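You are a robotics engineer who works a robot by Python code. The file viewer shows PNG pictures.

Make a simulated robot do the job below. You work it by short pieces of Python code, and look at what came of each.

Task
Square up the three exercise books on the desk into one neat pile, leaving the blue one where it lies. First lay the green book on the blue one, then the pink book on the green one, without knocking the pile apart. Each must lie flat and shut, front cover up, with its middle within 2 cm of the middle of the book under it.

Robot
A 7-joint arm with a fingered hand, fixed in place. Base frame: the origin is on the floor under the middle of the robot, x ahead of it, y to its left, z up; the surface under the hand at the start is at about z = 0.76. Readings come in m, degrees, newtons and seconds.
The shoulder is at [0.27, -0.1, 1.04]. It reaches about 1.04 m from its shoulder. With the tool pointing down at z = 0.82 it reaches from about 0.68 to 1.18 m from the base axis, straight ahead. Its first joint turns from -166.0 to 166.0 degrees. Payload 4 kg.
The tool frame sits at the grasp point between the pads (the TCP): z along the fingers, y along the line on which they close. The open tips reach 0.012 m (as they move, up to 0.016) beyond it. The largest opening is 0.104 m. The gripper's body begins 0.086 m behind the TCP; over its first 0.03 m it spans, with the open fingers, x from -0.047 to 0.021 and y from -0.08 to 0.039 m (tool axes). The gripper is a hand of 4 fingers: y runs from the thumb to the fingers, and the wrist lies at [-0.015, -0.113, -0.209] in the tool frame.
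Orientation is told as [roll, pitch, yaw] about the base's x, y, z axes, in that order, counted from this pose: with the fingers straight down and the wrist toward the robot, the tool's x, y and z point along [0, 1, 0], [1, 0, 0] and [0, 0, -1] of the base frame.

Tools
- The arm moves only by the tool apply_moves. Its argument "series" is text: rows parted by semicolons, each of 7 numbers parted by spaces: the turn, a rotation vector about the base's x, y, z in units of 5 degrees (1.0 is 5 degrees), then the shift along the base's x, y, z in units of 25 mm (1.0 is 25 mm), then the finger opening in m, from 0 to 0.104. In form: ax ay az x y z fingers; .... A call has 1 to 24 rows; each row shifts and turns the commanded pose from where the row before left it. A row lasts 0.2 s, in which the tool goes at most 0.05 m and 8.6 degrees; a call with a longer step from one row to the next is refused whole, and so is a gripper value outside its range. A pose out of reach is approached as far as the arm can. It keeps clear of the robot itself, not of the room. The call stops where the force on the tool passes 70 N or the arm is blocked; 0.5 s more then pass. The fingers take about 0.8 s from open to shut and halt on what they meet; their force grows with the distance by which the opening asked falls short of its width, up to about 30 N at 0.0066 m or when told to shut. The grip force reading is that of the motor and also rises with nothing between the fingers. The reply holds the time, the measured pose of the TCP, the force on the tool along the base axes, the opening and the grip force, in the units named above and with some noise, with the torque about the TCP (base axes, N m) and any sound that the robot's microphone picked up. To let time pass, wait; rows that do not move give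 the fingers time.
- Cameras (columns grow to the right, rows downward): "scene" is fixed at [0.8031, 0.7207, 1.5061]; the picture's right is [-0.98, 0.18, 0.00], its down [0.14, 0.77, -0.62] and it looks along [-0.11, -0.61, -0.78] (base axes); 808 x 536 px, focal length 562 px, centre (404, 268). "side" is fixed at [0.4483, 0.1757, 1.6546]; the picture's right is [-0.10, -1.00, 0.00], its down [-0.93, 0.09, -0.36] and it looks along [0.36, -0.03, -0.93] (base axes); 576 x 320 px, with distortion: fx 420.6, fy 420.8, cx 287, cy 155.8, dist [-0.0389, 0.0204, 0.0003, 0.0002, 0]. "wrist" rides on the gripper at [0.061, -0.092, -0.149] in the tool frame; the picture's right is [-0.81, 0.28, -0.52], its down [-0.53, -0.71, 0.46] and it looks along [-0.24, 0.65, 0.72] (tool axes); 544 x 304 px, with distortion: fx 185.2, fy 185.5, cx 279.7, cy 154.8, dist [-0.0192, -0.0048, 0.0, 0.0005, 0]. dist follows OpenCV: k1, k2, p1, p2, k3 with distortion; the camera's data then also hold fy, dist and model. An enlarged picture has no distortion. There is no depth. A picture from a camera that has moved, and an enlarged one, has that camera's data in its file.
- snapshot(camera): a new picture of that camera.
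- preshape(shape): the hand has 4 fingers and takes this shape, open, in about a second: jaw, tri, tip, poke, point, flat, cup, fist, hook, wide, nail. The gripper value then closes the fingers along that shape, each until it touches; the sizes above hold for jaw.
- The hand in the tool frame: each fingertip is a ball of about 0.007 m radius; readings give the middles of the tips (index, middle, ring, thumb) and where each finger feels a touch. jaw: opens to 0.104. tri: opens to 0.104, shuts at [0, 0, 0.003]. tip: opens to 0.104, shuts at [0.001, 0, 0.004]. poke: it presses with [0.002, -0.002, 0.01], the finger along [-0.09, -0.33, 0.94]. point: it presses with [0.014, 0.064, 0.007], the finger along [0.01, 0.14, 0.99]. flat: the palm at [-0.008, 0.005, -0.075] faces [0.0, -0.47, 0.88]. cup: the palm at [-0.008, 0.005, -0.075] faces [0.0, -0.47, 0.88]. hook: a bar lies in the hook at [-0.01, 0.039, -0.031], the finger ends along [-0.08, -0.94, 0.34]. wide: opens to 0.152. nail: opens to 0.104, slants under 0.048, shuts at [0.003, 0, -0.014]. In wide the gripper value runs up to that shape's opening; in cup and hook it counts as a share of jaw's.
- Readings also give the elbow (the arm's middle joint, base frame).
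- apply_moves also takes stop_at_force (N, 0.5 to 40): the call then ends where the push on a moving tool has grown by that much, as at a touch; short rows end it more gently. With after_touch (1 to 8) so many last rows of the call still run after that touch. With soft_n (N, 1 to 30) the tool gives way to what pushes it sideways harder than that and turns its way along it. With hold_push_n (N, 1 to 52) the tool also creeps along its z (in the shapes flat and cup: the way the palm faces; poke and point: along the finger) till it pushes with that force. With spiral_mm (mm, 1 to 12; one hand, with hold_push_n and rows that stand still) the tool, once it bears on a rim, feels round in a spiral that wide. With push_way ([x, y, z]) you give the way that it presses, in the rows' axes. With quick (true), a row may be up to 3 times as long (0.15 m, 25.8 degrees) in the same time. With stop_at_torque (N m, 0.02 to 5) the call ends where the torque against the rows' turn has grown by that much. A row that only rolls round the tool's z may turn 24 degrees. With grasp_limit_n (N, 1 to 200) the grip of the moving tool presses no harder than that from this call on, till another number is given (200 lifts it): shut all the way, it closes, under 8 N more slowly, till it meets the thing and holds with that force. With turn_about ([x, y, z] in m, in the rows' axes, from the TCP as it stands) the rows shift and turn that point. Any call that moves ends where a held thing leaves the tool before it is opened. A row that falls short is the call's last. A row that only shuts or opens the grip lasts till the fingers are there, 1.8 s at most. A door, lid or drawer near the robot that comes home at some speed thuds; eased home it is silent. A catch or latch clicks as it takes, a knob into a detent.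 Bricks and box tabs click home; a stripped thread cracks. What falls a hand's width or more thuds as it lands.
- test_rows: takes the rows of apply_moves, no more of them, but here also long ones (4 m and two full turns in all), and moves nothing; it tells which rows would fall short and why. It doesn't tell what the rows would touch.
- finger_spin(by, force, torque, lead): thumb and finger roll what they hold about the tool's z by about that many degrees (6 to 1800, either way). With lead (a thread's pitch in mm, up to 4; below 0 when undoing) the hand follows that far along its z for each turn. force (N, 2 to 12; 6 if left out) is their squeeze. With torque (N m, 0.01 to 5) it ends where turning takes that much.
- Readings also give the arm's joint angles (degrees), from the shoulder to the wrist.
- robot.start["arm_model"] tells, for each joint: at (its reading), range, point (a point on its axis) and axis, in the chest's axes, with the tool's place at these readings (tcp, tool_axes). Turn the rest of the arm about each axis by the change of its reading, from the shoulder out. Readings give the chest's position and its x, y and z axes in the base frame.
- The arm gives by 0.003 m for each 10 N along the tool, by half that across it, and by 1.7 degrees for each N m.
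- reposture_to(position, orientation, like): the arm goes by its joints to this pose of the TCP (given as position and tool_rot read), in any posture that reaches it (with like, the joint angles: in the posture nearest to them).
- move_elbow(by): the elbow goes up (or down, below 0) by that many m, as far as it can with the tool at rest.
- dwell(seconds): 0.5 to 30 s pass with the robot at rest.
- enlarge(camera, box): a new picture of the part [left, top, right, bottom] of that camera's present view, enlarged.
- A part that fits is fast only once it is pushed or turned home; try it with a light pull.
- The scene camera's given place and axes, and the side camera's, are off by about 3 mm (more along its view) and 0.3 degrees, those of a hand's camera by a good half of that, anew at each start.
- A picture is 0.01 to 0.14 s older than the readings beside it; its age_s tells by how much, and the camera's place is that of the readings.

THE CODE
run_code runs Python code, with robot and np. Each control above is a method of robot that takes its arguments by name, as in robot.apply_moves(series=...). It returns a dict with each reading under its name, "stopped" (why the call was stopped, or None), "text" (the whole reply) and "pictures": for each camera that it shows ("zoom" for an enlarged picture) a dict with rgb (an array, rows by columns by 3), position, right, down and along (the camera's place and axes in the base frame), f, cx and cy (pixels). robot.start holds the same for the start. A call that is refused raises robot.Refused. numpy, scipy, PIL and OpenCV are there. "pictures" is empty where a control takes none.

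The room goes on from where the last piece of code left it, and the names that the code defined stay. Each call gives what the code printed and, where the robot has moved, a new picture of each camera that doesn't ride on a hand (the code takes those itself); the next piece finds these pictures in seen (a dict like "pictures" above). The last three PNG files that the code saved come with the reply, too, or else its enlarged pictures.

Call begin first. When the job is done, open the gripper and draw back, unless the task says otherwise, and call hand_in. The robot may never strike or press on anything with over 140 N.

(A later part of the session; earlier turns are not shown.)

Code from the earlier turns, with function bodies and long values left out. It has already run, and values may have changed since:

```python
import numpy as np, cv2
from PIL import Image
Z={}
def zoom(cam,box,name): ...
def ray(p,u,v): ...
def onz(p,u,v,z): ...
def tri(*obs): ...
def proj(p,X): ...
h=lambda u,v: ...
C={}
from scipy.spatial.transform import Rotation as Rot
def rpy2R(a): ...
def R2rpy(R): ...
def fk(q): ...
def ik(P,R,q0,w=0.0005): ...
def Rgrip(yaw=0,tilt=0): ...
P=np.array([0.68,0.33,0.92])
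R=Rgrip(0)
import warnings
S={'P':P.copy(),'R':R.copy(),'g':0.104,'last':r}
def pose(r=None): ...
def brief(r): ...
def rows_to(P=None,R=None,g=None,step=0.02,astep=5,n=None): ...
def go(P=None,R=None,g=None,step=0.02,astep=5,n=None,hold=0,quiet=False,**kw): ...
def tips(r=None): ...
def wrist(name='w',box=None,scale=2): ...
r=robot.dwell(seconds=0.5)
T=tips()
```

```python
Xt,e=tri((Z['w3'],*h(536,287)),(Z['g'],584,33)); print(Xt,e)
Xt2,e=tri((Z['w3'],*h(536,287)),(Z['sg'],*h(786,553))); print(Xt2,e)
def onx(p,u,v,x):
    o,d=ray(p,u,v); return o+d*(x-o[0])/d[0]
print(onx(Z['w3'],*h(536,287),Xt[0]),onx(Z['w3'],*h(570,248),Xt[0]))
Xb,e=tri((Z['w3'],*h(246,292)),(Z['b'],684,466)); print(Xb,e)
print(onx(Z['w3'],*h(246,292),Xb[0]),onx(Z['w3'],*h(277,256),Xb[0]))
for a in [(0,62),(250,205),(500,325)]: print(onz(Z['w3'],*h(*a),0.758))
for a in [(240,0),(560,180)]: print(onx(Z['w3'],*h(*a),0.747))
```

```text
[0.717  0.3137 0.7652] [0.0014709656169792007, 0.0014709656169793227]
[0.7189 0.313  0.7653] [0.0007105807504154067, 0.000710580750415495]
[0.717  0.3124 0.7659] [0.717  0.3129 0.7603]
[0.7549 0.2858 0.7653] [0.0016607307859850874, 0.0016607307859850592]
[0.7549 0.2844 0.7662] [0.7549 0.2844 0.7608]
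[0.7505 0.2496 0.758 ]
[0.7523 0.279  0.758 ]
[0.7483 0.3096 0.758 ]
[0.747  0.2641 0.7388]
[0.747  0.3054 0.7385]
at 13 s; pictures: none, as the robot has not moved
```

```python
def sync():
    S['P'],S['R']=pose()
def goto(P,R=None,tol=0.0008,tries=3,**kw):
    P=np.array(P,float); R=S['R'] if R is None else R
    for i in range(tries):
        sync(); r=go(P=P,R=R,quiet=True,**kw)
        p,Rm=pose(r)
        if r['stopped'] or (np.linalg.norm(p-P)<tol and np.degrees(Rot.from_matrix(Rm@R.T).magnitude())<0.5): break
    brief(r); S['R']=R
    return r
goto([0.700,0.386,0.763],Rgrip(0),g=0.03,step=0.01,hold=1)
goto([0.729,0.386,0.763],Rgrip(0),step=0.005,stop_at_force=3)
print(tips())
wrist('w2',box=[200,130,330,240])
zoom('scene',[370,350,470,440],'h1');
```

```text
t 14.9 pos [0.7    0.3859 0.7634] zax [ 1.    -0.002 -0.001] yax [-0.001  0.002 -1.   ] F [0.4, 1.1, 0.1] T [-0.01, 0.04, -0.01] w 0.0313 gf 0.0 stopped None
t 17.9 pos [0.7299 0.3848 0.7629] zax [ 1.    -0.    -0.001] yax [-0.001 -0.001 -1.   ] F [-0.3, 0.0, 0.6] T [-0.01, -0.01, 0.0] w 0.0313 gf 0.1 stopped None
[[0.7345 0.3787 0.7405]
 [0.735  0.3955 0.7405]
 [0.7302 0.4126 0.7394]
 [0.7327 0.3849 0.7857]]
at 18 s; pictures: scene, side, w2.png, h1.png
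```

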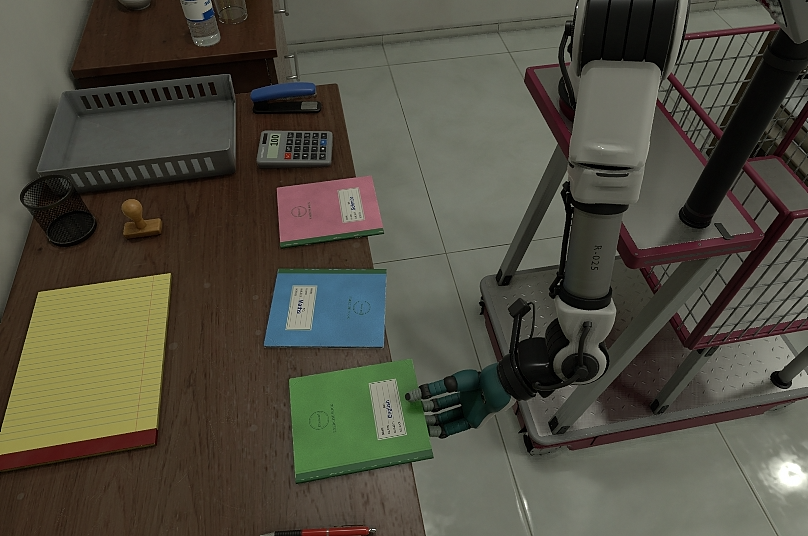

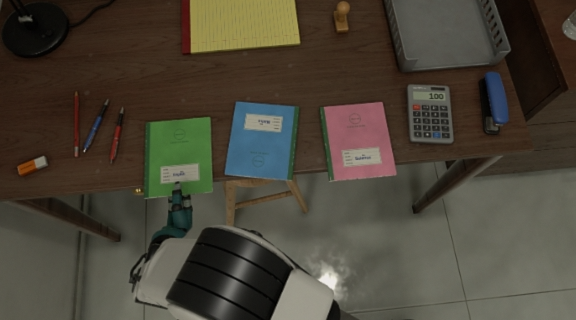

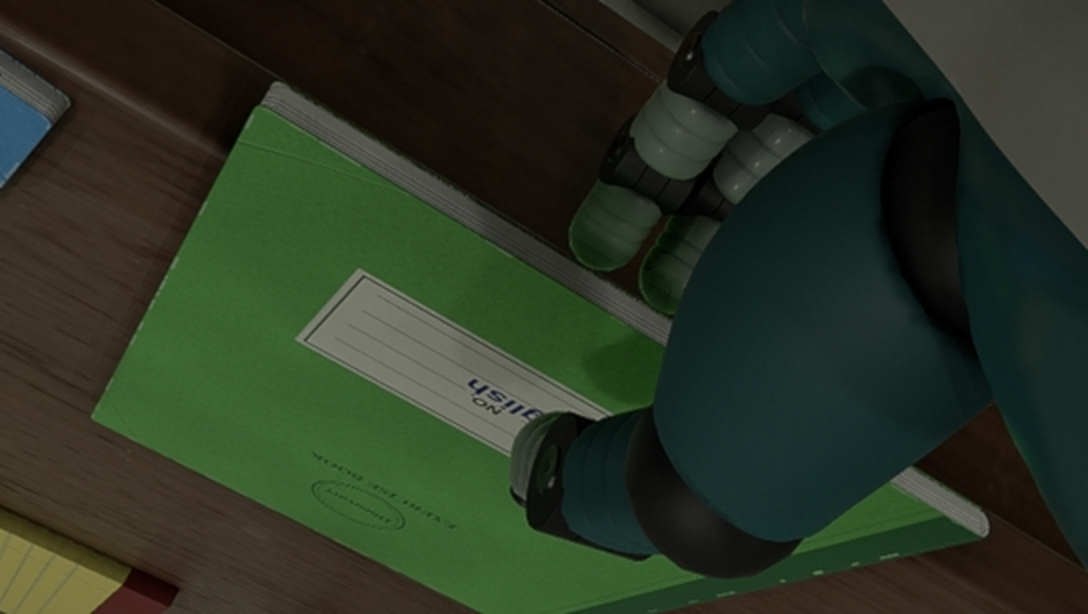

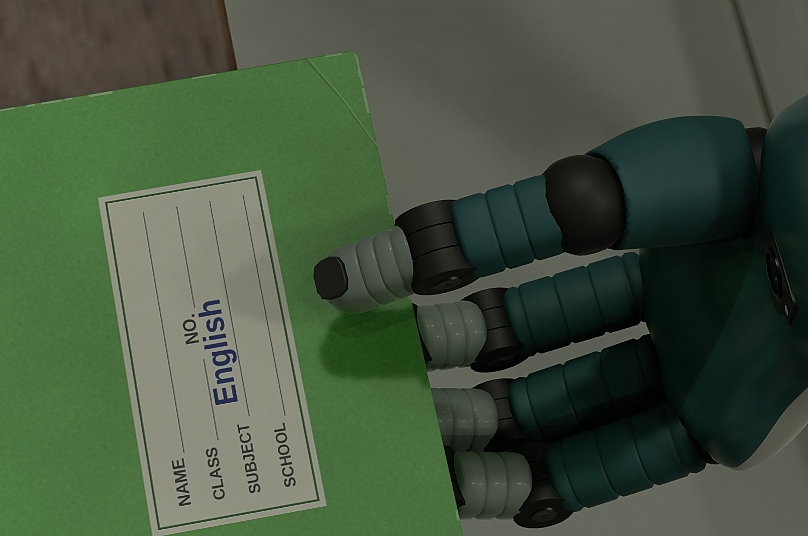

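```python
r=go(g=0.014,hold=1)
r=go(g=0.0,hold=3)
print(r['text'])
wrist('w2',box=[200,130,330,240])
zoom('scene',[270,340,480,490],'h1');
```

```text
t 19.4 pos [0.7297 0.3848 0.7629] zax [ 1.    -0.002 -0.   ] yax [-0. -0. -1.] F [-0.4, 0.9, -0.1] T [-0.03, -0.01, 0.0] w 0.0125 gf 0.0 stopped None
t 21.2 pos [0.7298 0.3849 0.7632] zax [ 1.    -0.002 -0.002] yax [-0.002 -0.005 -1.   ] F [0.0, 0.0, 0.4] T [-0.1, 0.01, 0.01] w 0.0001 gf 29.9 stopped None
    touch: [[0.0054, 0.0024, 0.0051], [-0.0095, 0.0024, 0.003], [-0.0284, 0.0008, 0.0006], [-0.0003, -0.0043, 0.0036]]
time_s: 21.2
position: [0.7298, 0.3849, 0.7632]
tool_rot: [68.9, 89.7, -111.2]
wrist_force: [0.0, 0.0, 0.4]
mean force: [0.18, -0.07, 0.5]
wrist_torque: [-0.1, 0.01, 0.01]
grip_width: 0.0001
gripper_force: 29.9
shape: jaw
fingertips: [[0.0058, 0.0056, 0.003], [-0.0099, 0.0063, 0.0027], [-0.0293, 0.0063, 0.0012], [0.0, -0.0085, 0.0034]]
touch: [[0.0054, 0.0024, 0.0051], [-0.0095, 0.0024, 0.003], [-0.0284, 0.0008, 0.0006], [-0.0003, -0.0043, 0.0036]]
joint angles: [-56.5, 60.8, 9.4, 98.9, -103.1, 53.2, -28.2]
elbow: [0.4793, 0.2295, 1.213]
joints allow a turn about the tool's z of: [170.0, -160.0]
chest position: [0.2716, 0.0011, 1.0391]
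chest axes: [[1.0, 0.0, -0.0016], [0.0, 1.0, -0.0007], [0.0016, 0.0007, 1.0]]
at 21 s; pictures: scene, side, w2.png, h1.png
```

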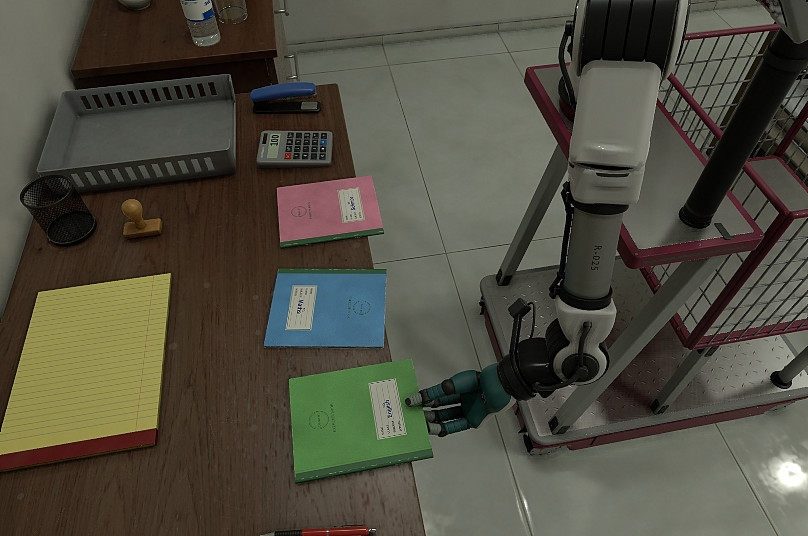

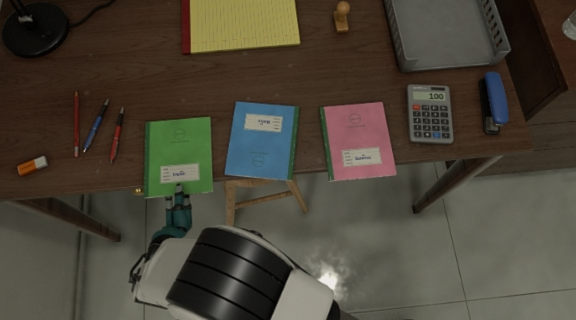

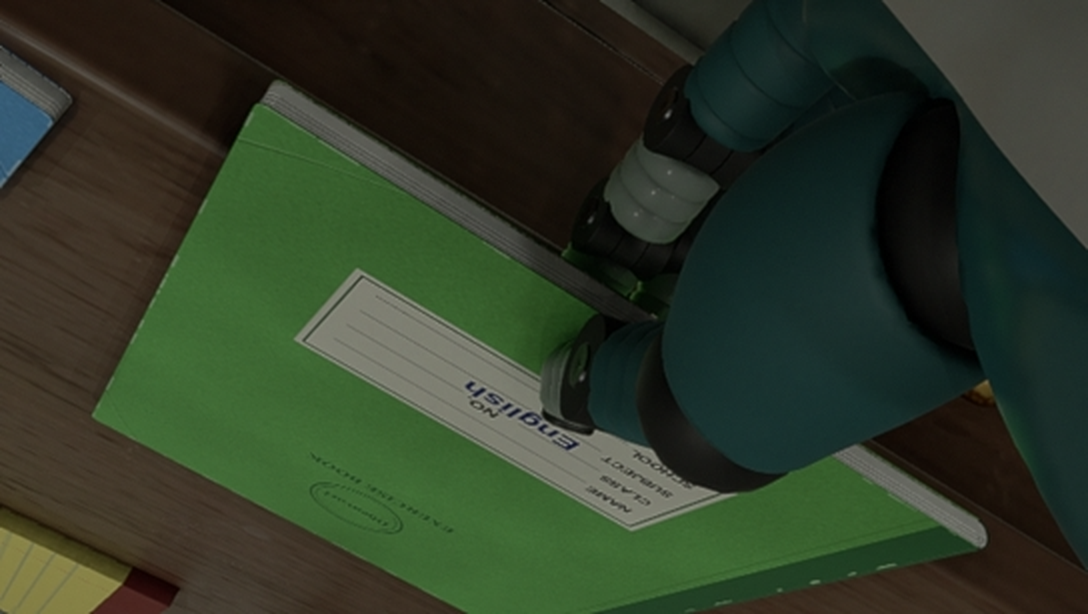

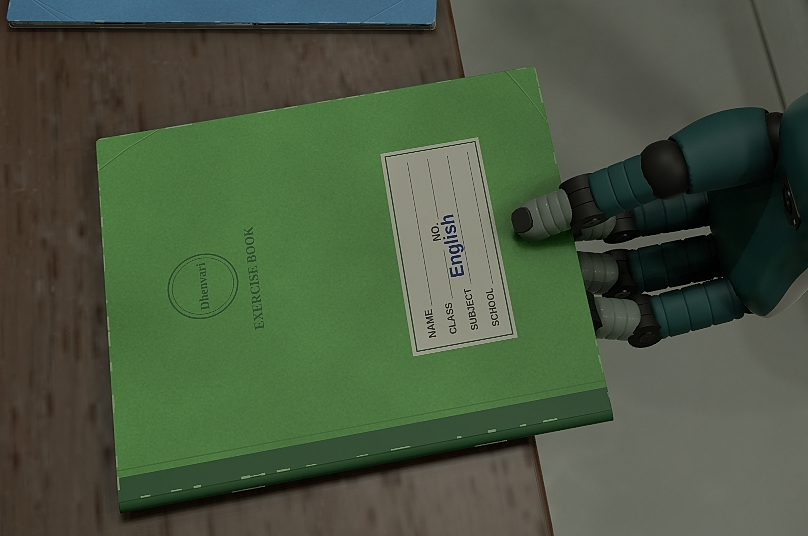

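```python
sync(); S['R']=Rgrip(0)
r=go(P=S['P']+[0,0,0.025],step=0.004,hold=3); print(r['text'])
wrist('w2',box=[200,130,330,240])
zoom('scene',[270,330,480,490],'h1')
p=zoom('side',[130,105,230,205],'s1'); Image.fromarray(p['rgb']).resize((1152,640),Image.LANCZOS).save('s1.png')
```

```text
t 23.3 pos [0.7317 0.3833 0.7881] zax [ 1.    -0.003  0.001] yax [ 0.001  0.001 -1.   ] F [0.2, 0.0, -0.5] T [0.0, 0.1, -0.03] w 0.0 gf 29.9 stopped None
    touch: [[0.006, 0.0041, 0.0047], [-0.0103, 0.0013, 0.0029], [-0.0264, -0.002, 0.0004], [-0.0002, -0.0034, 0.0035]]
time_s: 23.3
position: [0.7317, 0.3833, 0.7881]
tool_rot: [-123.7, 89.9, 56.1]
wrist_force: [0.2, 0.0, -0.5]
mean force: [0.18, 0.0, -0.83]
wrist_torque: [0.0, 0.1, -0.03]
grip_width: 0.0
gripper_force: 29.9
shape: jaw
fingertips: [[0.0065, 0.0067, 0.0045], [-0.0111, 0.0046, 0.0025], [-0.027, 0.0026, -0.0011], [0.001, -0.0076, 0.003]]
touch: [[0.006, 0.0041, 0.0047], [-0.0103, 0.0013, 0.0029], [-0.0264, -0.002, 0.0004], [-0.0002, -0.0034, 0.0035]]
joint angles: [-55.6, 57.8, 10.4, 100.4, -102.5, 53.5, -29.5]
elbow: [0.4789, 0.2156, 1.2308]
joints allow a turn about the tool's z of: [170.0, -160.0]
chest position: [0.2716, 0.0012, 1.0391]
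chest axes: [[1.0, 0.0, -0.0017], [0.0, 1.0, -0.0007], [0.0017, 0.0007, 1.0]]
at 23 s; pictures: scene, side, w2.png, h1.png, s1.png
```

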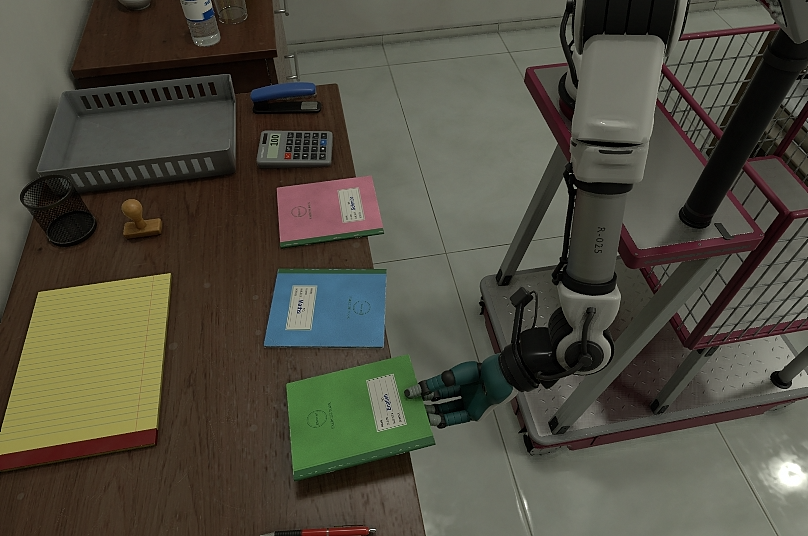

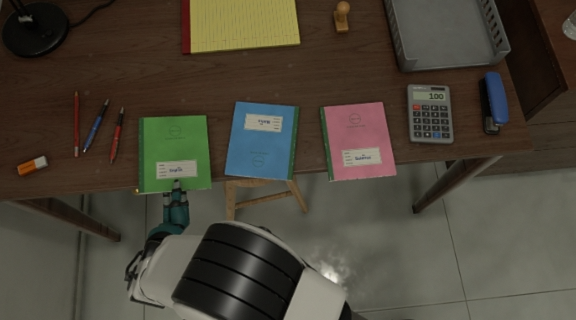

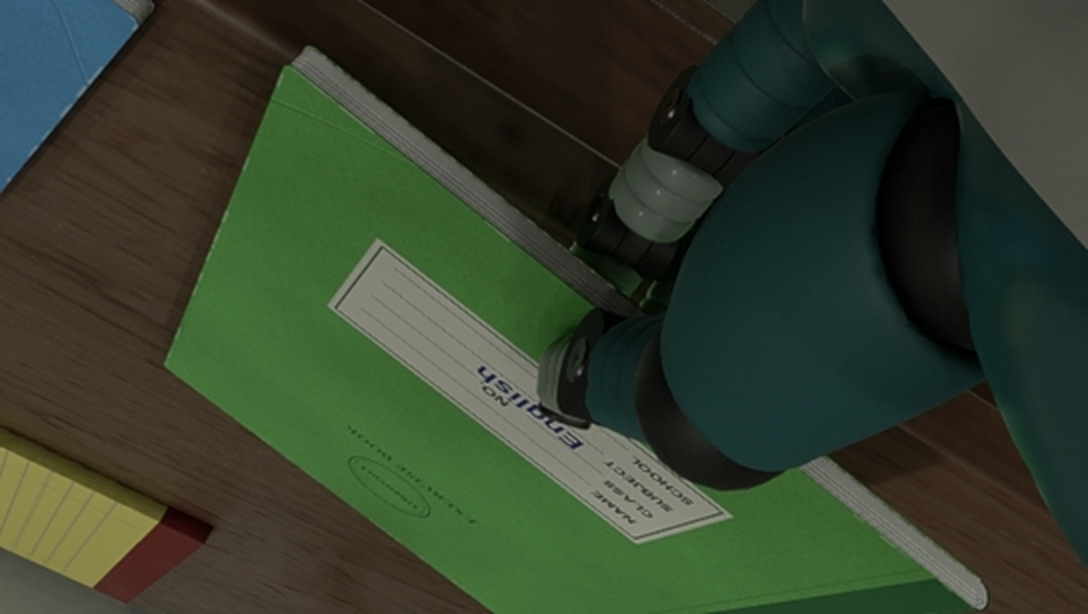

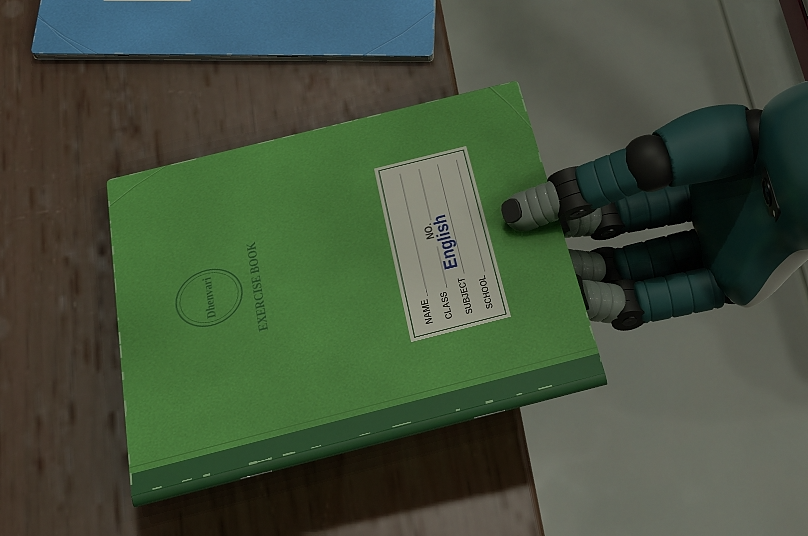

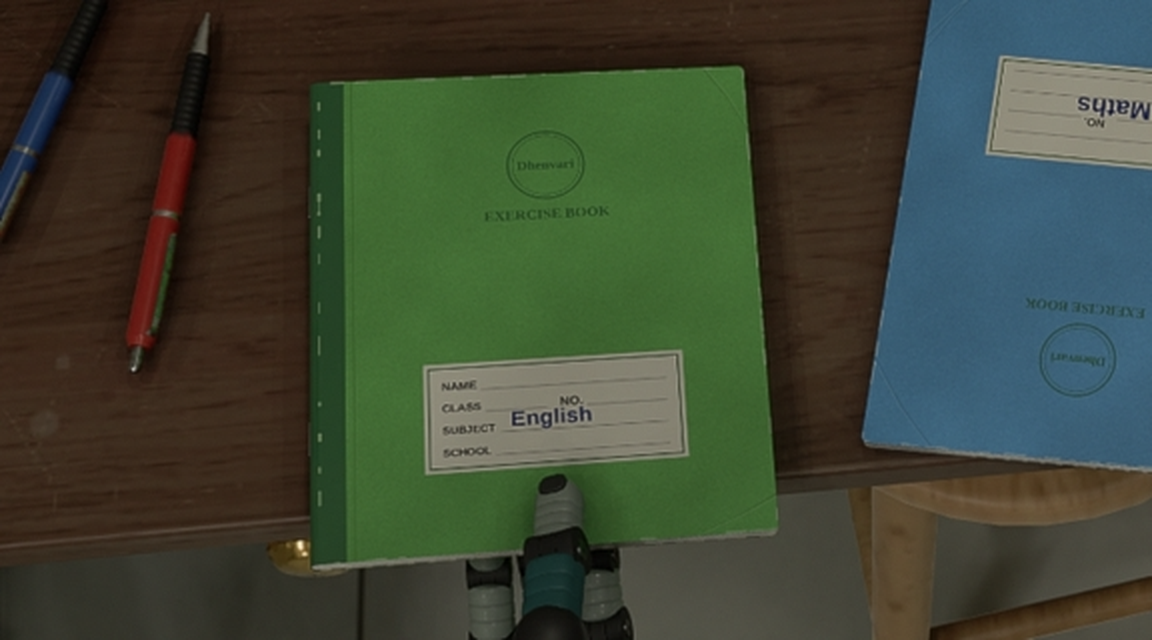

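```python
def bookpose(P,verbose=True):
    P=np.array(P); c=P.mean(0)
    ex=(P[0]-P[1])+(P[3]-P[2]); ex/=np.linalg.norm(ex)
    ey=(P[3]-P[0])+(P[2]-P[1]); ey/=np.linalg.norm(ey)
    if verbose:
        print(P); print('centre',c,'yaw',np.degrees(np.arctan2(ex[1],ex[0])).round(1),'pitch(up+)',np.degrees(np.arcsin(ex[2])).round(1),'roll(left up+)',np.degrees(np.arcsin(ey[2])).round(1))
    return c,ex,ey
def tri4(a,b,l):
    return [tri((Z[a],*u),(Z[b],*h(*v)))[0] for u,v in l]
bookpose(tri4('h1','s1',[((107,180),(743,66)),((518,82),(777,529)),((606,375),(312,565)),((132,493),(311,84))]));
```

```text
[[0.9042 0.3234 0.7679]
 [0.7225 0.3148 0.7793]
 [0.716  0.4617 0.8088]
 [0.8967 0.4703 0.7993]]
centre [0.8099 0.3926 0.7888] yaw 2.7 pitch(up+) -3.3 roll(left up+) 11.7
at 23 s; pictures: none, as the robot has not moved
```

```python
def RX(a): return Rot.from_euler('x',a,degrees=True).as_matrix()
def RY(a): return Rot.from_euler('y',a,degrees=True).as_matrix()
def RZ(a): return Rot.from_euler('z',a,degrees=True).as_matrix()
sync()
r=go(P=S['P']+[0,0,0.015],R=RY(-3)@RX(-10)@Rgrip(0),step=0.003,astep=1.5,hold=3); print(r['fingertips'])
wrist('w2',box=[200,130,330,240])
zoom('scene',[270,330,480,490],'h1')
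p=zoom('side',[130,105,230,205],'s1'); Image.fromarray(p['rgb']).resize((1152,640),Image.LANCZOS).save('s1.png')
```

```text
t 25.6 pos [0.7314 0.3851 0.8042] zax [0.998 0.005 0.055] yax [ 0.055 -0.172 -0.984] F [-0.5, -0.3, -0.5] T [-0.01, 0.08, 0.03] w 0.0 gf 30.1 stopped None
    touch: [[0.0065, 0.004, 0.0043], [-0.0103, 0.001, 0.0044], [-0.0263, -0.0015, 0.0], [0.0, -0.0033, 0.0029]]
[[0.0065, 0.0067, 0.0045], [-0.0113, 0.0063, 0.0034], [-0.0272, 0.0038, 0.0], [0.001, -0.0076, 0.003]]
at 26 s; pictures: scene, side, w2.png, h1.png, s1.png
```

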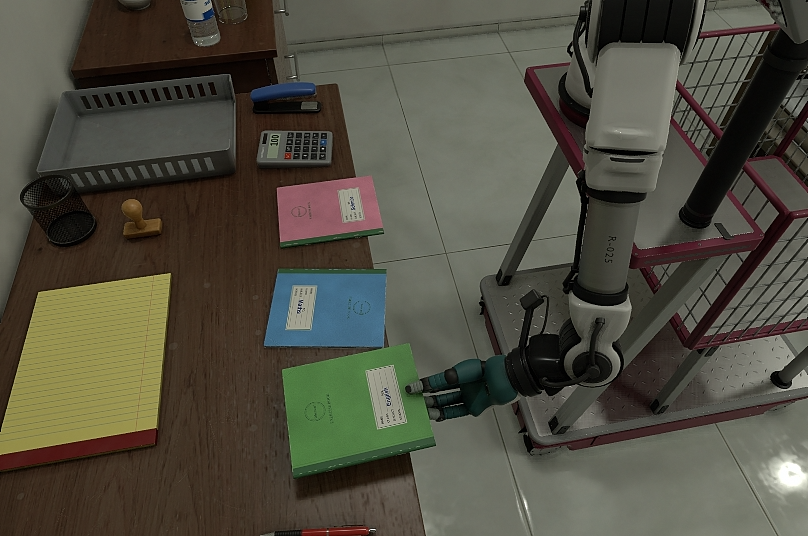

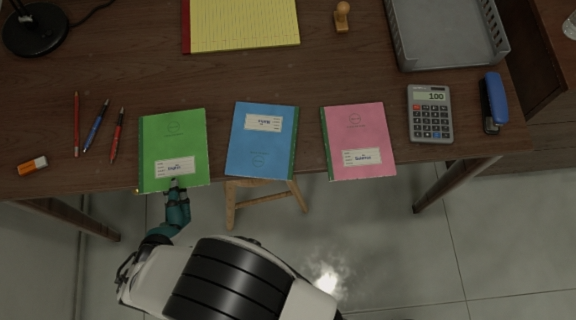

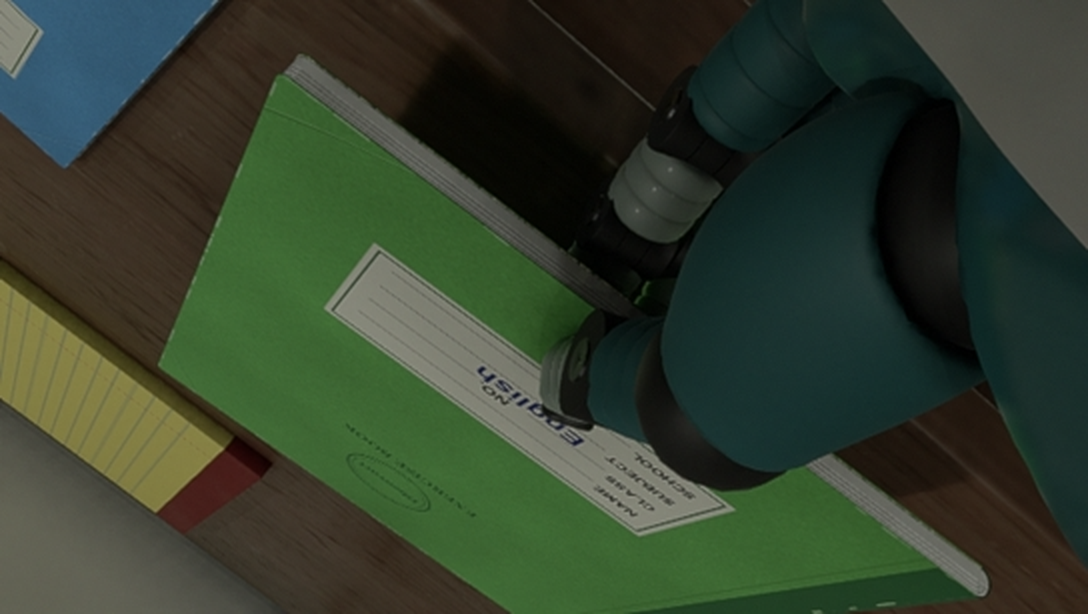

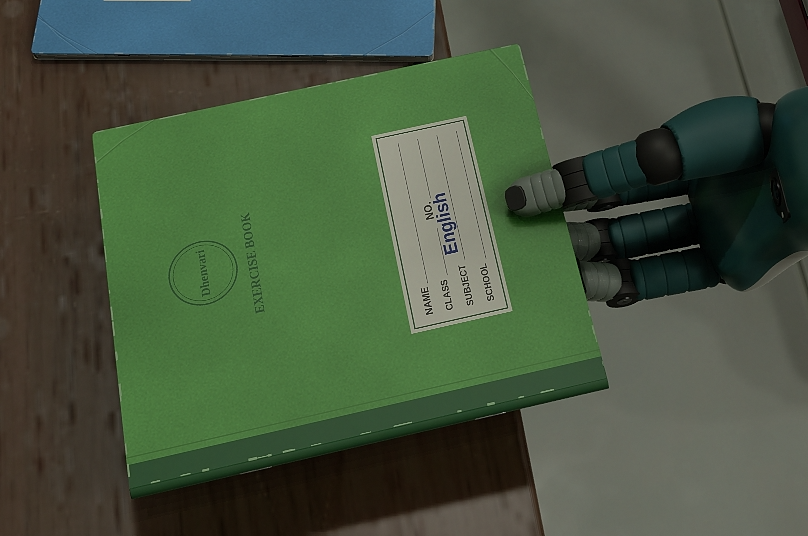

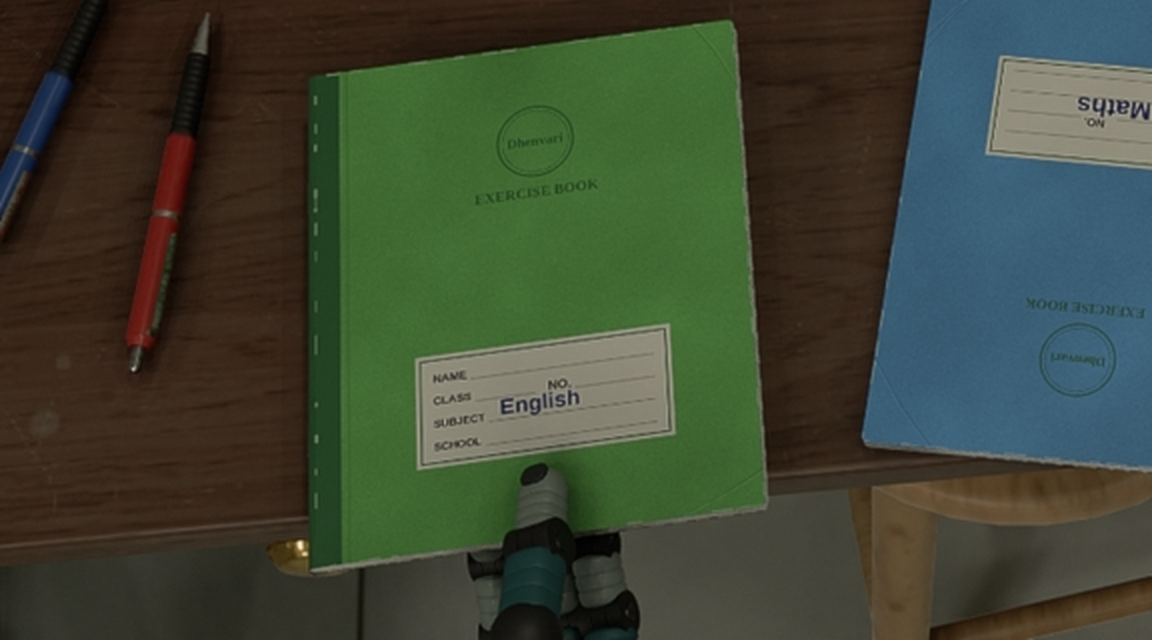

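```python
c,ex,ey=bookpose(tri4('h1','s1',[((92,131),(733,20)),((520,44),(767,503)),((607,378),(310,568)),((129,487),(309,76))]))
def frame(ex,ey):
    ez=np.cross(ex,ey); ez/=np.linalg.norm(ez); return np.array([ex,np.cross(ez,ex),ez]).T
p,Rm=pose(); B=frame(ex,ey)
inh={'c':Rm.T@(c-p),'B':Rm.T@B}; print(inh)
cb,exb,eyb=bookpose(C['b']); yawb=-11.0
ub=RZ(yawb)@[1,0,0]; vb=RZ(yawb)@[0,1,0]
def hand_for(c,B):
    Rh=B@inh['B'].T; return np.array(c)-Rh@inh['c'],Rh
ct=np.r_[cb[:2],0.7715]-0.027*ub
Pt,Rt=hand_for(ct,RZ(yawb)); print(Pt,Rt)
ft=Pt+np.array(S['last']['fingertips'])@Rt.T
print(ft,'tip centre to blue edge',[-(round((f-cb)@ub+0.091,4)) for f in ft])
Pa,Ra=hand_for(ct+[0,0,0.035],RZ(yawb))
sync(); rows,*_=rows_to(Pa,Ra,step=0.012,astep=2); print(len(rows)); print(robot.test_rows(series='; '.join(rows))['text'])
```

```text
[[0.9038 0.3201 0.8053]
 [0.7219 0.3133 0.8092]
 [0.7156 0.4626 0.8077]
 [0.8972 0.4696 0.8041]]
centre [0.8096 0.3914 0.8066] yaw 2.2 pitch(up+) -1.2 roll(left up+) -0.5
{'c': array([-0.0062,  0.0009,  0.0783]), 'B': array([[-0.0457, -0.9858,  0.1618],
       [ 0.0691, -0.1647, -0.9839],
       [ 0.9966, -0.0338,  0.0757]])}
[[0.9352 0.2513 0.7642]
 [0.7563 0.2867 0.7655]
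 [0.7277 0.1375 0.7624]
 [0.9078 0.1028 0.7616]]
centre [0.8318 0.1946 0.7634] yaw -11.0 pitch(up+) -0.3 roll(left up+) -1.1
[0.7277 0.2115 0.7675] [[-0.233   0.0364  0.9718]
 [-0.9589 -0.1749 -0.2233]
 [ 0.1618 -0.9839  0.0757]]
[[0.7308 0.203  0.7623]
 [0.7339 0.2204 0.7597]
 [0.7342 0.2369 0.7593]
 [0.7301 0.2112 0.7753]] tip centre to blue edge [np.float64(0.0097), np.float64(0.01), np.float64(0.0128), np.float64(0.0119)]
15
every row is in reach
fingertips at the last pose, as now bent (base frame): [[0.73, 0.203, 0.797], [0.733, 0.22, 0.795], [0.734, 0.236, 0.794], [0.73, 0.21, 0.809]]
at 26 s; pictures: scene, side
```

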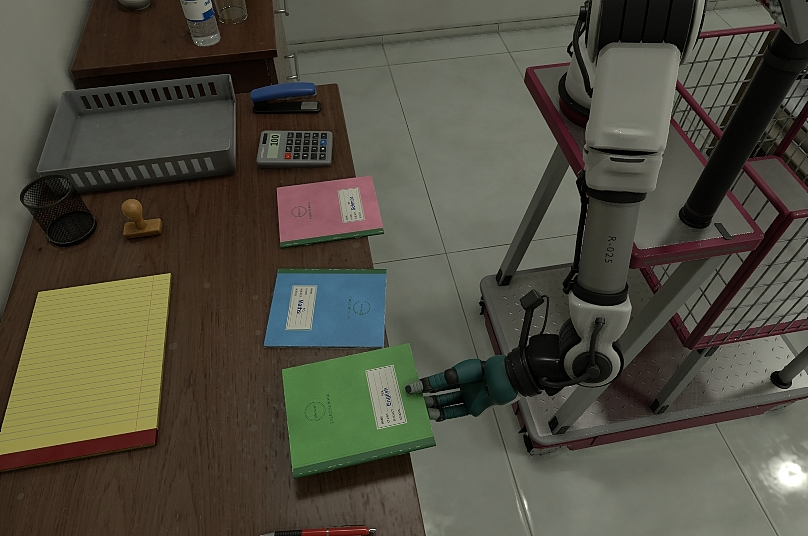

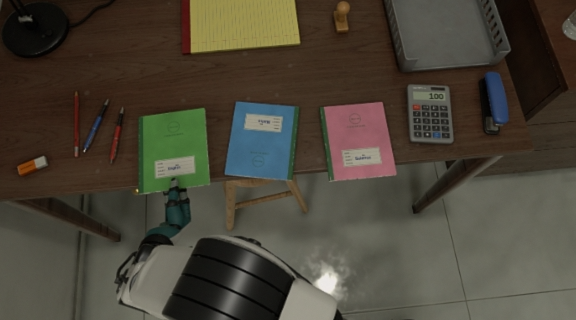

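```python
ct=np.r_[cb[:2],0.7715]-0.030*ub
Pa,Ra=hand_for(ct+[0,0,0.035],RZ(yawb))
sync(); go(P=Pa,R=Ra,step=0.008,astep=2,hold=1)
Pa,Ra=hand_for(ct+[0,0,0.022],RZ(yawb))
goto(Pa,Ra,step=0.004,hold=1,tries=2)
wrist('w2',box=[130,90,330,240])
zoom('scene',[240,240,430,370],'h1')
p=zoom('side',[215,92,315,197],'s1'); Image.fromarray(p['rgb']).resize((1152,640),Image.LANCZOS).save('s1.png')
```

```text
t 30.4 pos [0.7239 0.2107 0.8017] zax [ 0.971 -0.227  0.074] yax [ 0.034 -0.177 -0.984] F [0.6, 0.0, -1.8] T [-0.03, 0.07, 0.0] w 0.0 gf 30.4 stopped None
    touch: [[0.0073, 0.0028, 0.0046], [-0.0104, 0.0023, 0.0036], [-0.0272, -0.0004, 0.0012], [0.0003, -0.0022, 0.0022]]
t 32.0 pos [0.7246 0.2128 0.7893] zax [ 0.972 -0.22   0.079] yax [ 0.042 -0.17  -0.985] F [0.1, -0.1, -1.1] T [-0.03, 0.09, 0.01] w 0.0 gf 30.3 stopped None
    touch: [[0.0076, 0.003, 0.0044], [-0.01, 0.0019, 0.0037], [-0.0262, 0.0004, 0.0003], [-0.0006, -0.0032, 0.0017]]
at 32 s; pictures: scene, side, w2.png, h1.png, s1.png
```

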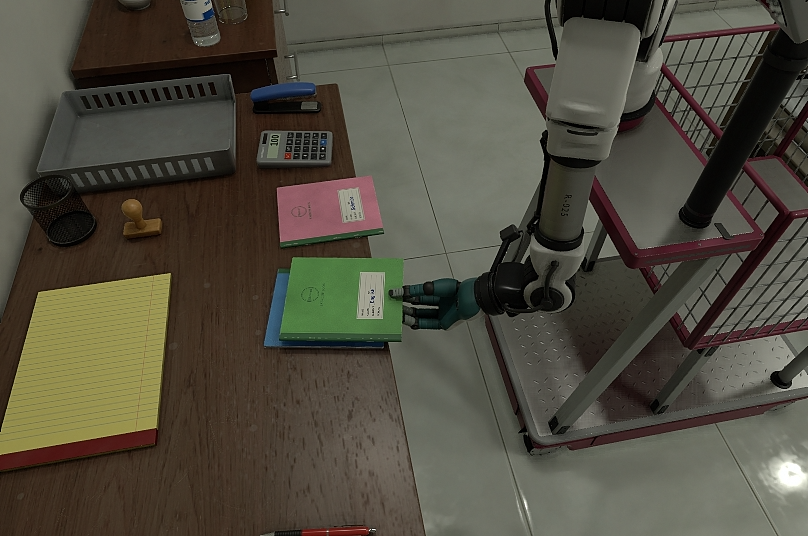

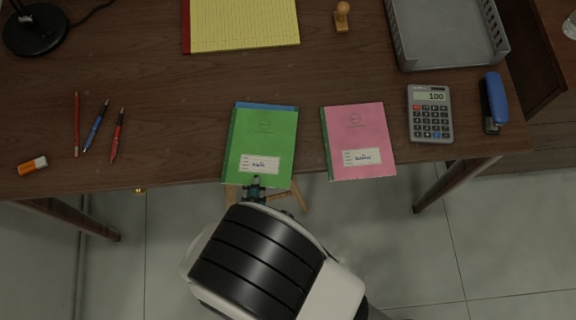

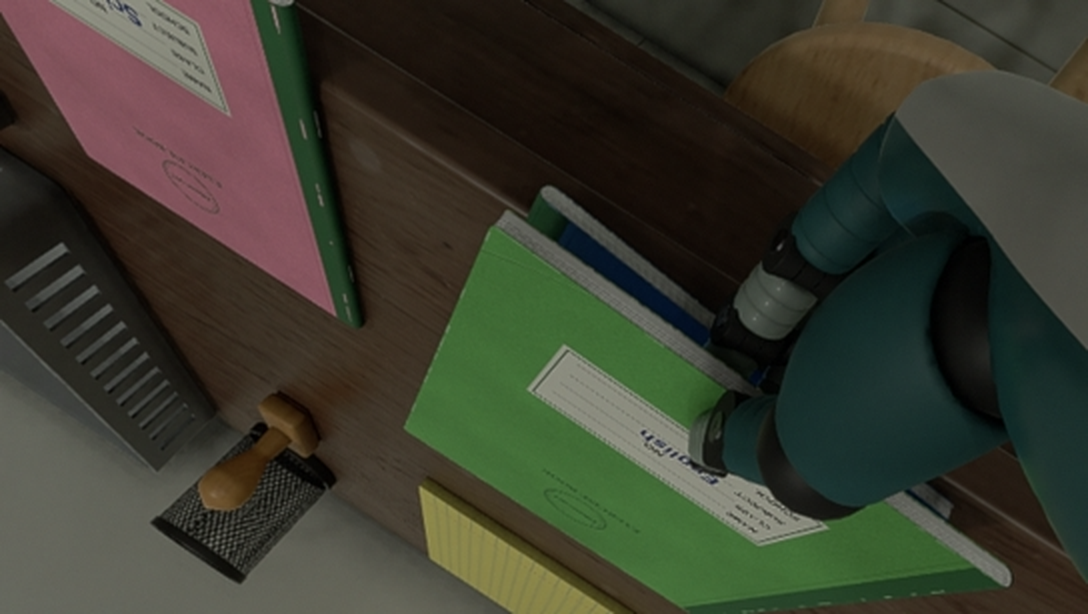

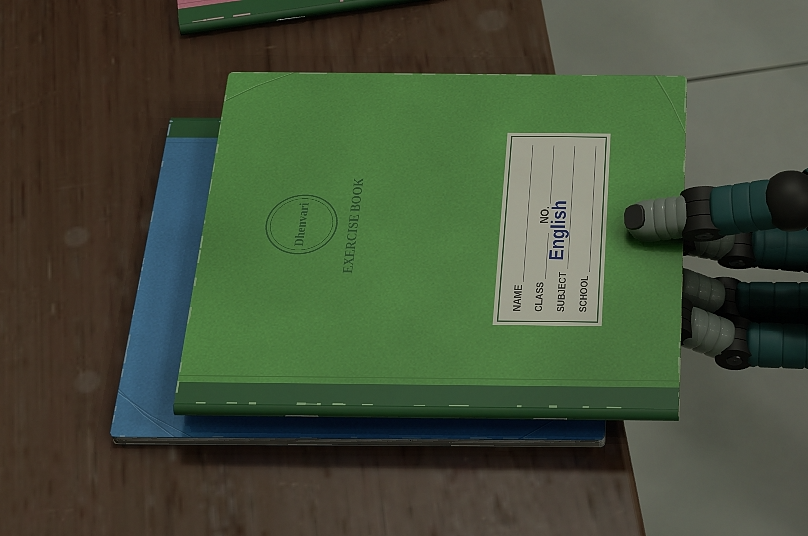

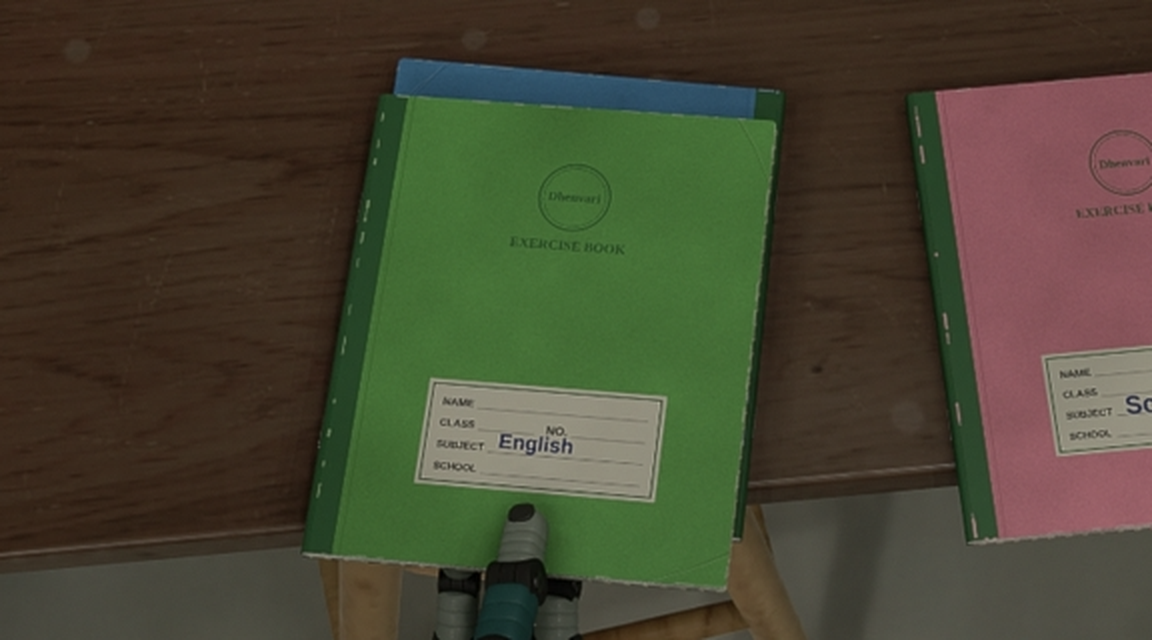

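```python
c,ex,ey=bookpose(tri4('h1','s1',[((228,72),(777,121)),((687,76),(727,587)),((679,411),(302,551)),((174,405),(380,95))]))
print('offset along/side',(c-cb)@ub,(c-cb)@vb)
print([tri((Z['h1'],*u),(Z['s1'],*h(*v)))[0] for u,v in [((110,435),(399,58)),((170,118),(784,90))]])
print(onz(Z['w2'],*h(495,227),c[2]), onz(Z['w2'],*h(404,428),c[2]))
p,Rm=pose(); B=frame(ex,ey)
inh={'c':Rm.T@(c-p),'B':Rm.T@B}; print(inh)
```

```text
[[0.8794 0.1095 0.7929]
 [0.7    0.1461 0.7947]
 [0.7296 0.294  0.7891]
 [0.9079 0.2576 0.7874]]
centre [0.8042 0.2018 0.791 ] yaw -11.5 pitch(up+) -0.6 roll(left up+) -2.1
offset along/side -0.028398448128396144 0.001827366313038384
[array([0.9351, 0.2516, 0.7648]), array([0.9077, 0.1031, 0.7621])]
[0.7092 0.1441 0.791 ] [0.8946 0.105  0.791 ]
{'c': array([-0.0075,  0.0035,  0.08  ]), 'B': array([[-0.0346, -0.9922,  0.1196],
       [ 0.0844, -0.1221, -0.9889],
       [ 0.9958, -0.0241,  0.088 ]])}
at 32 s; pictures: none, as the robot has not moved
```

```python
Bt=RZ(yawb)@RX(0.8)@RY(0.3)
ct=np.r_[cb[:2],0.7690]-0.0295*ub
Pa,Ra=hand_for(ct+[0,0,0.012],Bt)
goto(Pa,Ra,step=0.003,astep=1,hold=1,tries=2)
Pa,Ra=hand_for(ct+[0,0,0.0005],Bt); print(Pa)
sync(); r=go(P=Pa,R=Ra,step=0.0015,stop_at_force=2.5,hold=3); print(r.get('mean force'))
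wrist('w2',box=[160,110,330,240])
zoom('scene',[240,240,430,370],'h1')
p=zoom('side',[215,92,315,197],'s1'); Image.fromarray(p['rgb']).resize((1152,640),Image.LANCZOS).save('s1.png')
```

```text
t 34.2 pos [0.7212 0.2094 0.7779] zax [ 0.973 -0.215  0.083] yax [ 0.057 -0.125 -0.991] F [0.6, -0.3, -1.5] T [0.05, 0.09, -0.01] w 0.0 gf 30.5 stopped None
    touch: [[0.0066, 0.0035, 0.0043], [-0.011, 0.0013, 0.0034], [-0.0256, -0.0001, -0.0004], [0.0003, -0.0032, 0.002]]
[0.7231 0.2106 0.7672]
t 36.5 pos [0.7244 0.2108 0.7688] zax [ 0.975 -0.208  0.079] yax [ 0.056 -0.114 -0.992] F [-0.3, -0.3, -0.5] T [0.09, 0.09, 0.02] w 0.0 gf 29.7 stopped None
    touch: [[0.0068, 0.0034, 0.0045], [-0.0106, 0.0021, 0.0045], [-0.0268, 0.0005, 0.0001], [0.0006, -0.0029, 0.0023]]
[0.09, -0.07, -0.76]
at 37 s; pictures: scene, side, w2.png, h1.png, s1.png
```

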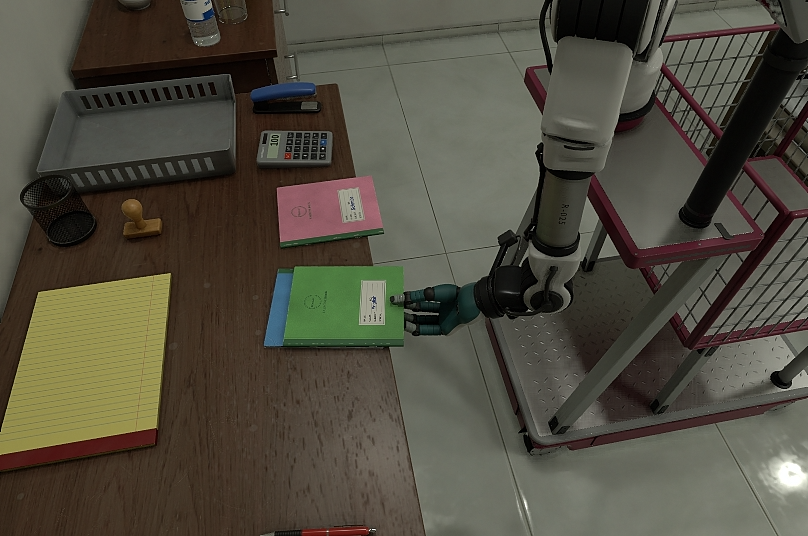

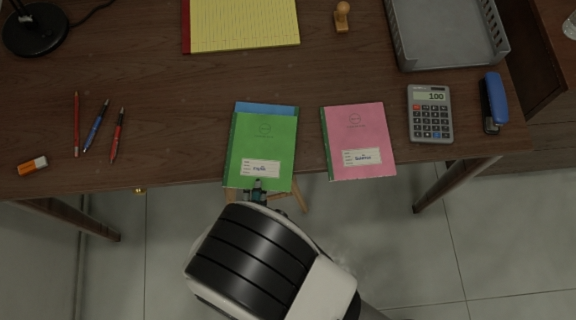

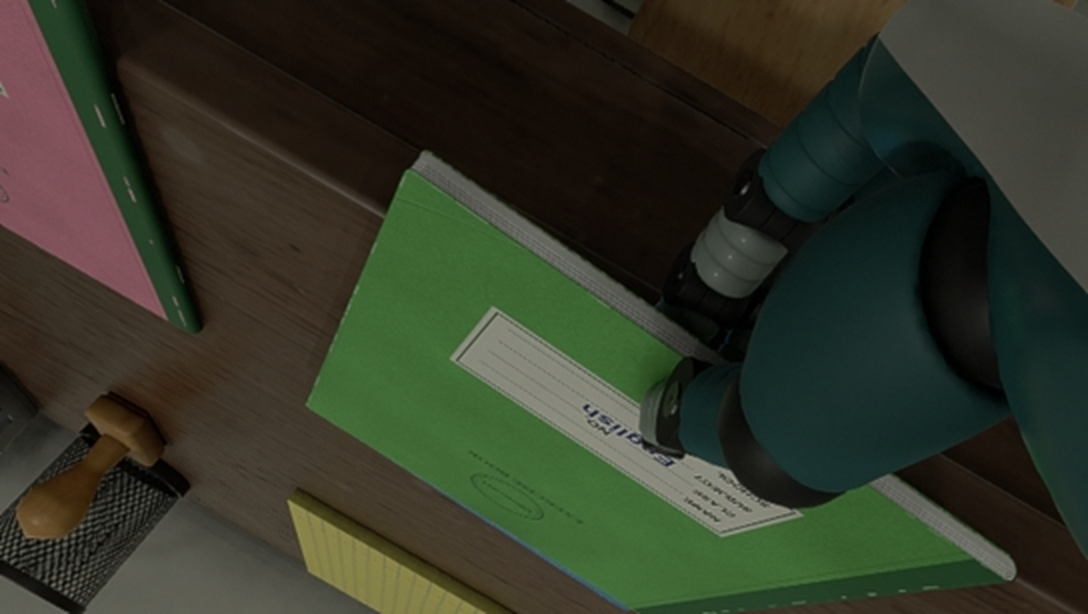

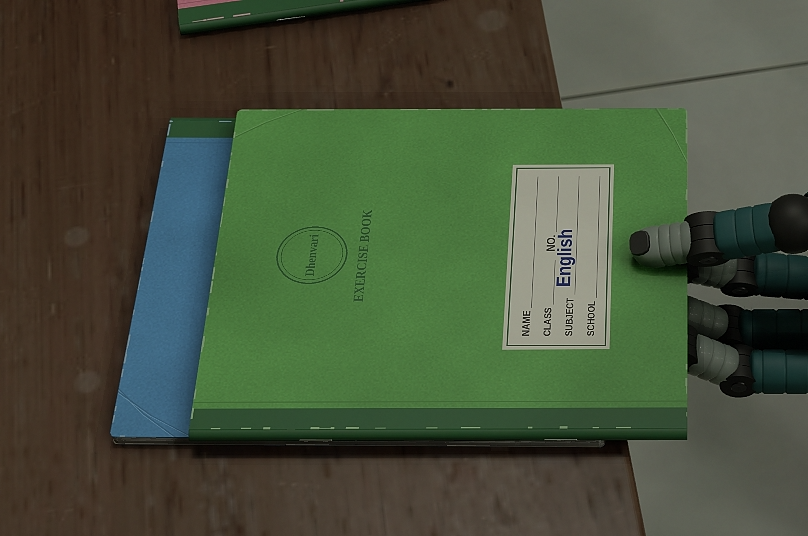

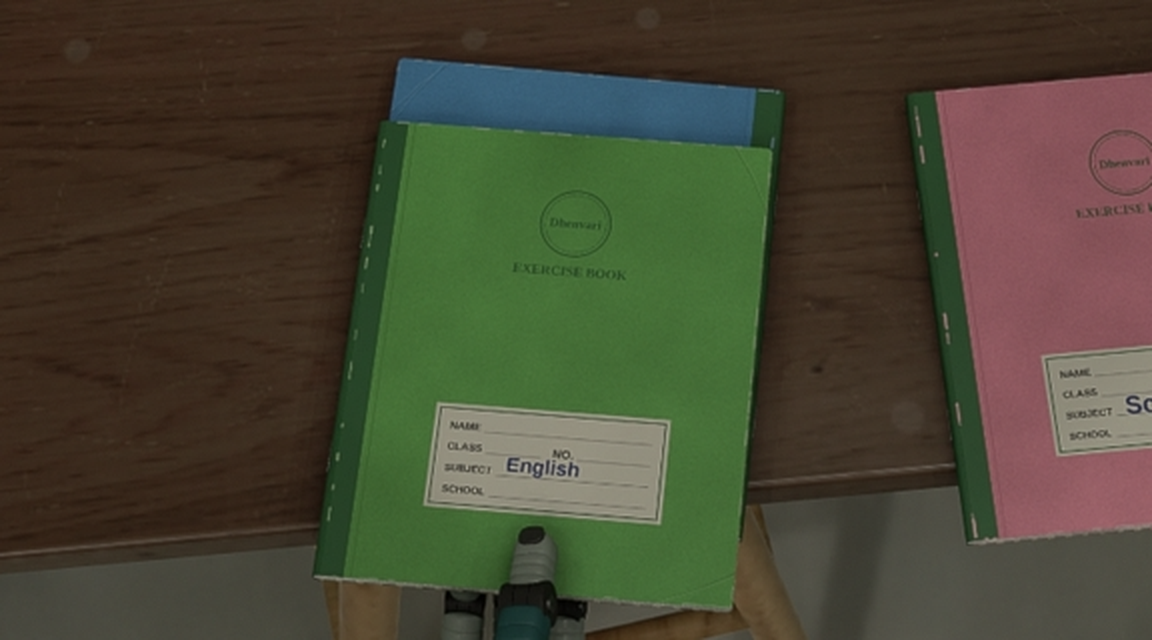

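```python
c,ex,ey=bookpose(tri4('h1','s1',[((235,109),(772,149)),((687,108),(732,606)),((687,431),(314,574)),((189,430),(381,121))]))
print('offset along/side',(c-cb)@ub,(c-cb)@vb)
sync(); side=float((c-cb)@vb)
r=go(P=S['P']-np.clip(side,-0.003,0.003)*vb+[0,0,-0.0018],n=3,stop_at_force=2.5,hold=3); print(r.get('mean force'))
r=go(g=0.008,hold=2)
r=go(g=0.025,hold=3); print(tips())
zoom('scene',[240,240,430,370],'h1')
p=zoom('side',[215,92,315,197],'s1'); Image.fromarray(p['rgb']).resize((1152,640),Image.LANCZOS).save('s1.png')
```

```text
[[0.8796 0.1106 0.7703]
 [0.6996 0.1442 0.7718]
 [0.7263 0.2924 0.7715]
 [0.9052 0.2592 0.7716]]
centre [0.8027 0.2016 0.7713] yaw -10.5 pitch(up+) -0.2 roll(left up+) 0.2
offset along/side -0.029876769751891148 0.0013571182991972946
t 37.7 pos [0.723  0.211  0.7673] zax [ 0.975 -0.207  0.082] yax [ 0.059 -0.115 -0.992] F [0.2, 1.4, 3.1] T [0.05, 0.05, 0.0] w 0.0 gf 30.5 stopped stopped in row 4: the force on the tool changed by as much as was asked; the commanded pose now lies on the row's line, as far along as the tool got
    touch: [[0.0069, 0.0029, 0.0038], [-0.011, 0.001, 0.004], [-0.0275, -0.0002, -0.0001], [-0.0009, -0.0034, 0.0024]]
None
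t 39.1 pos [0.7229 0.2108 0.7669] zax [ 0.975 -0.205  0.081] yax [ 0.058 -0.115 -0.992] F [-0.2, 0.0, -0.8] T [0.0, 0.02, -0.01] w 0.0057 gf 0.1 stopped None
t 40.5 pos [0.7229 0.2109 0.7669] zax [ 0.975 -0.205  0.081] yax [ 0.058 -0.115 -0.992] F [-0.3, -0.3, 0.9] T [0.01, 0.0, 0.0] w 0.0233 gf 0.1 stopped None
[[0.7266 0.2017 0.7491]
 [0.7305 0.2191 0.7461]
 [0.7296 0.2366 0.7433]
 [0.7248 0.2129 0.788 ]]
at 41 s; pictures: scene, side, h1.png, s1.png
```

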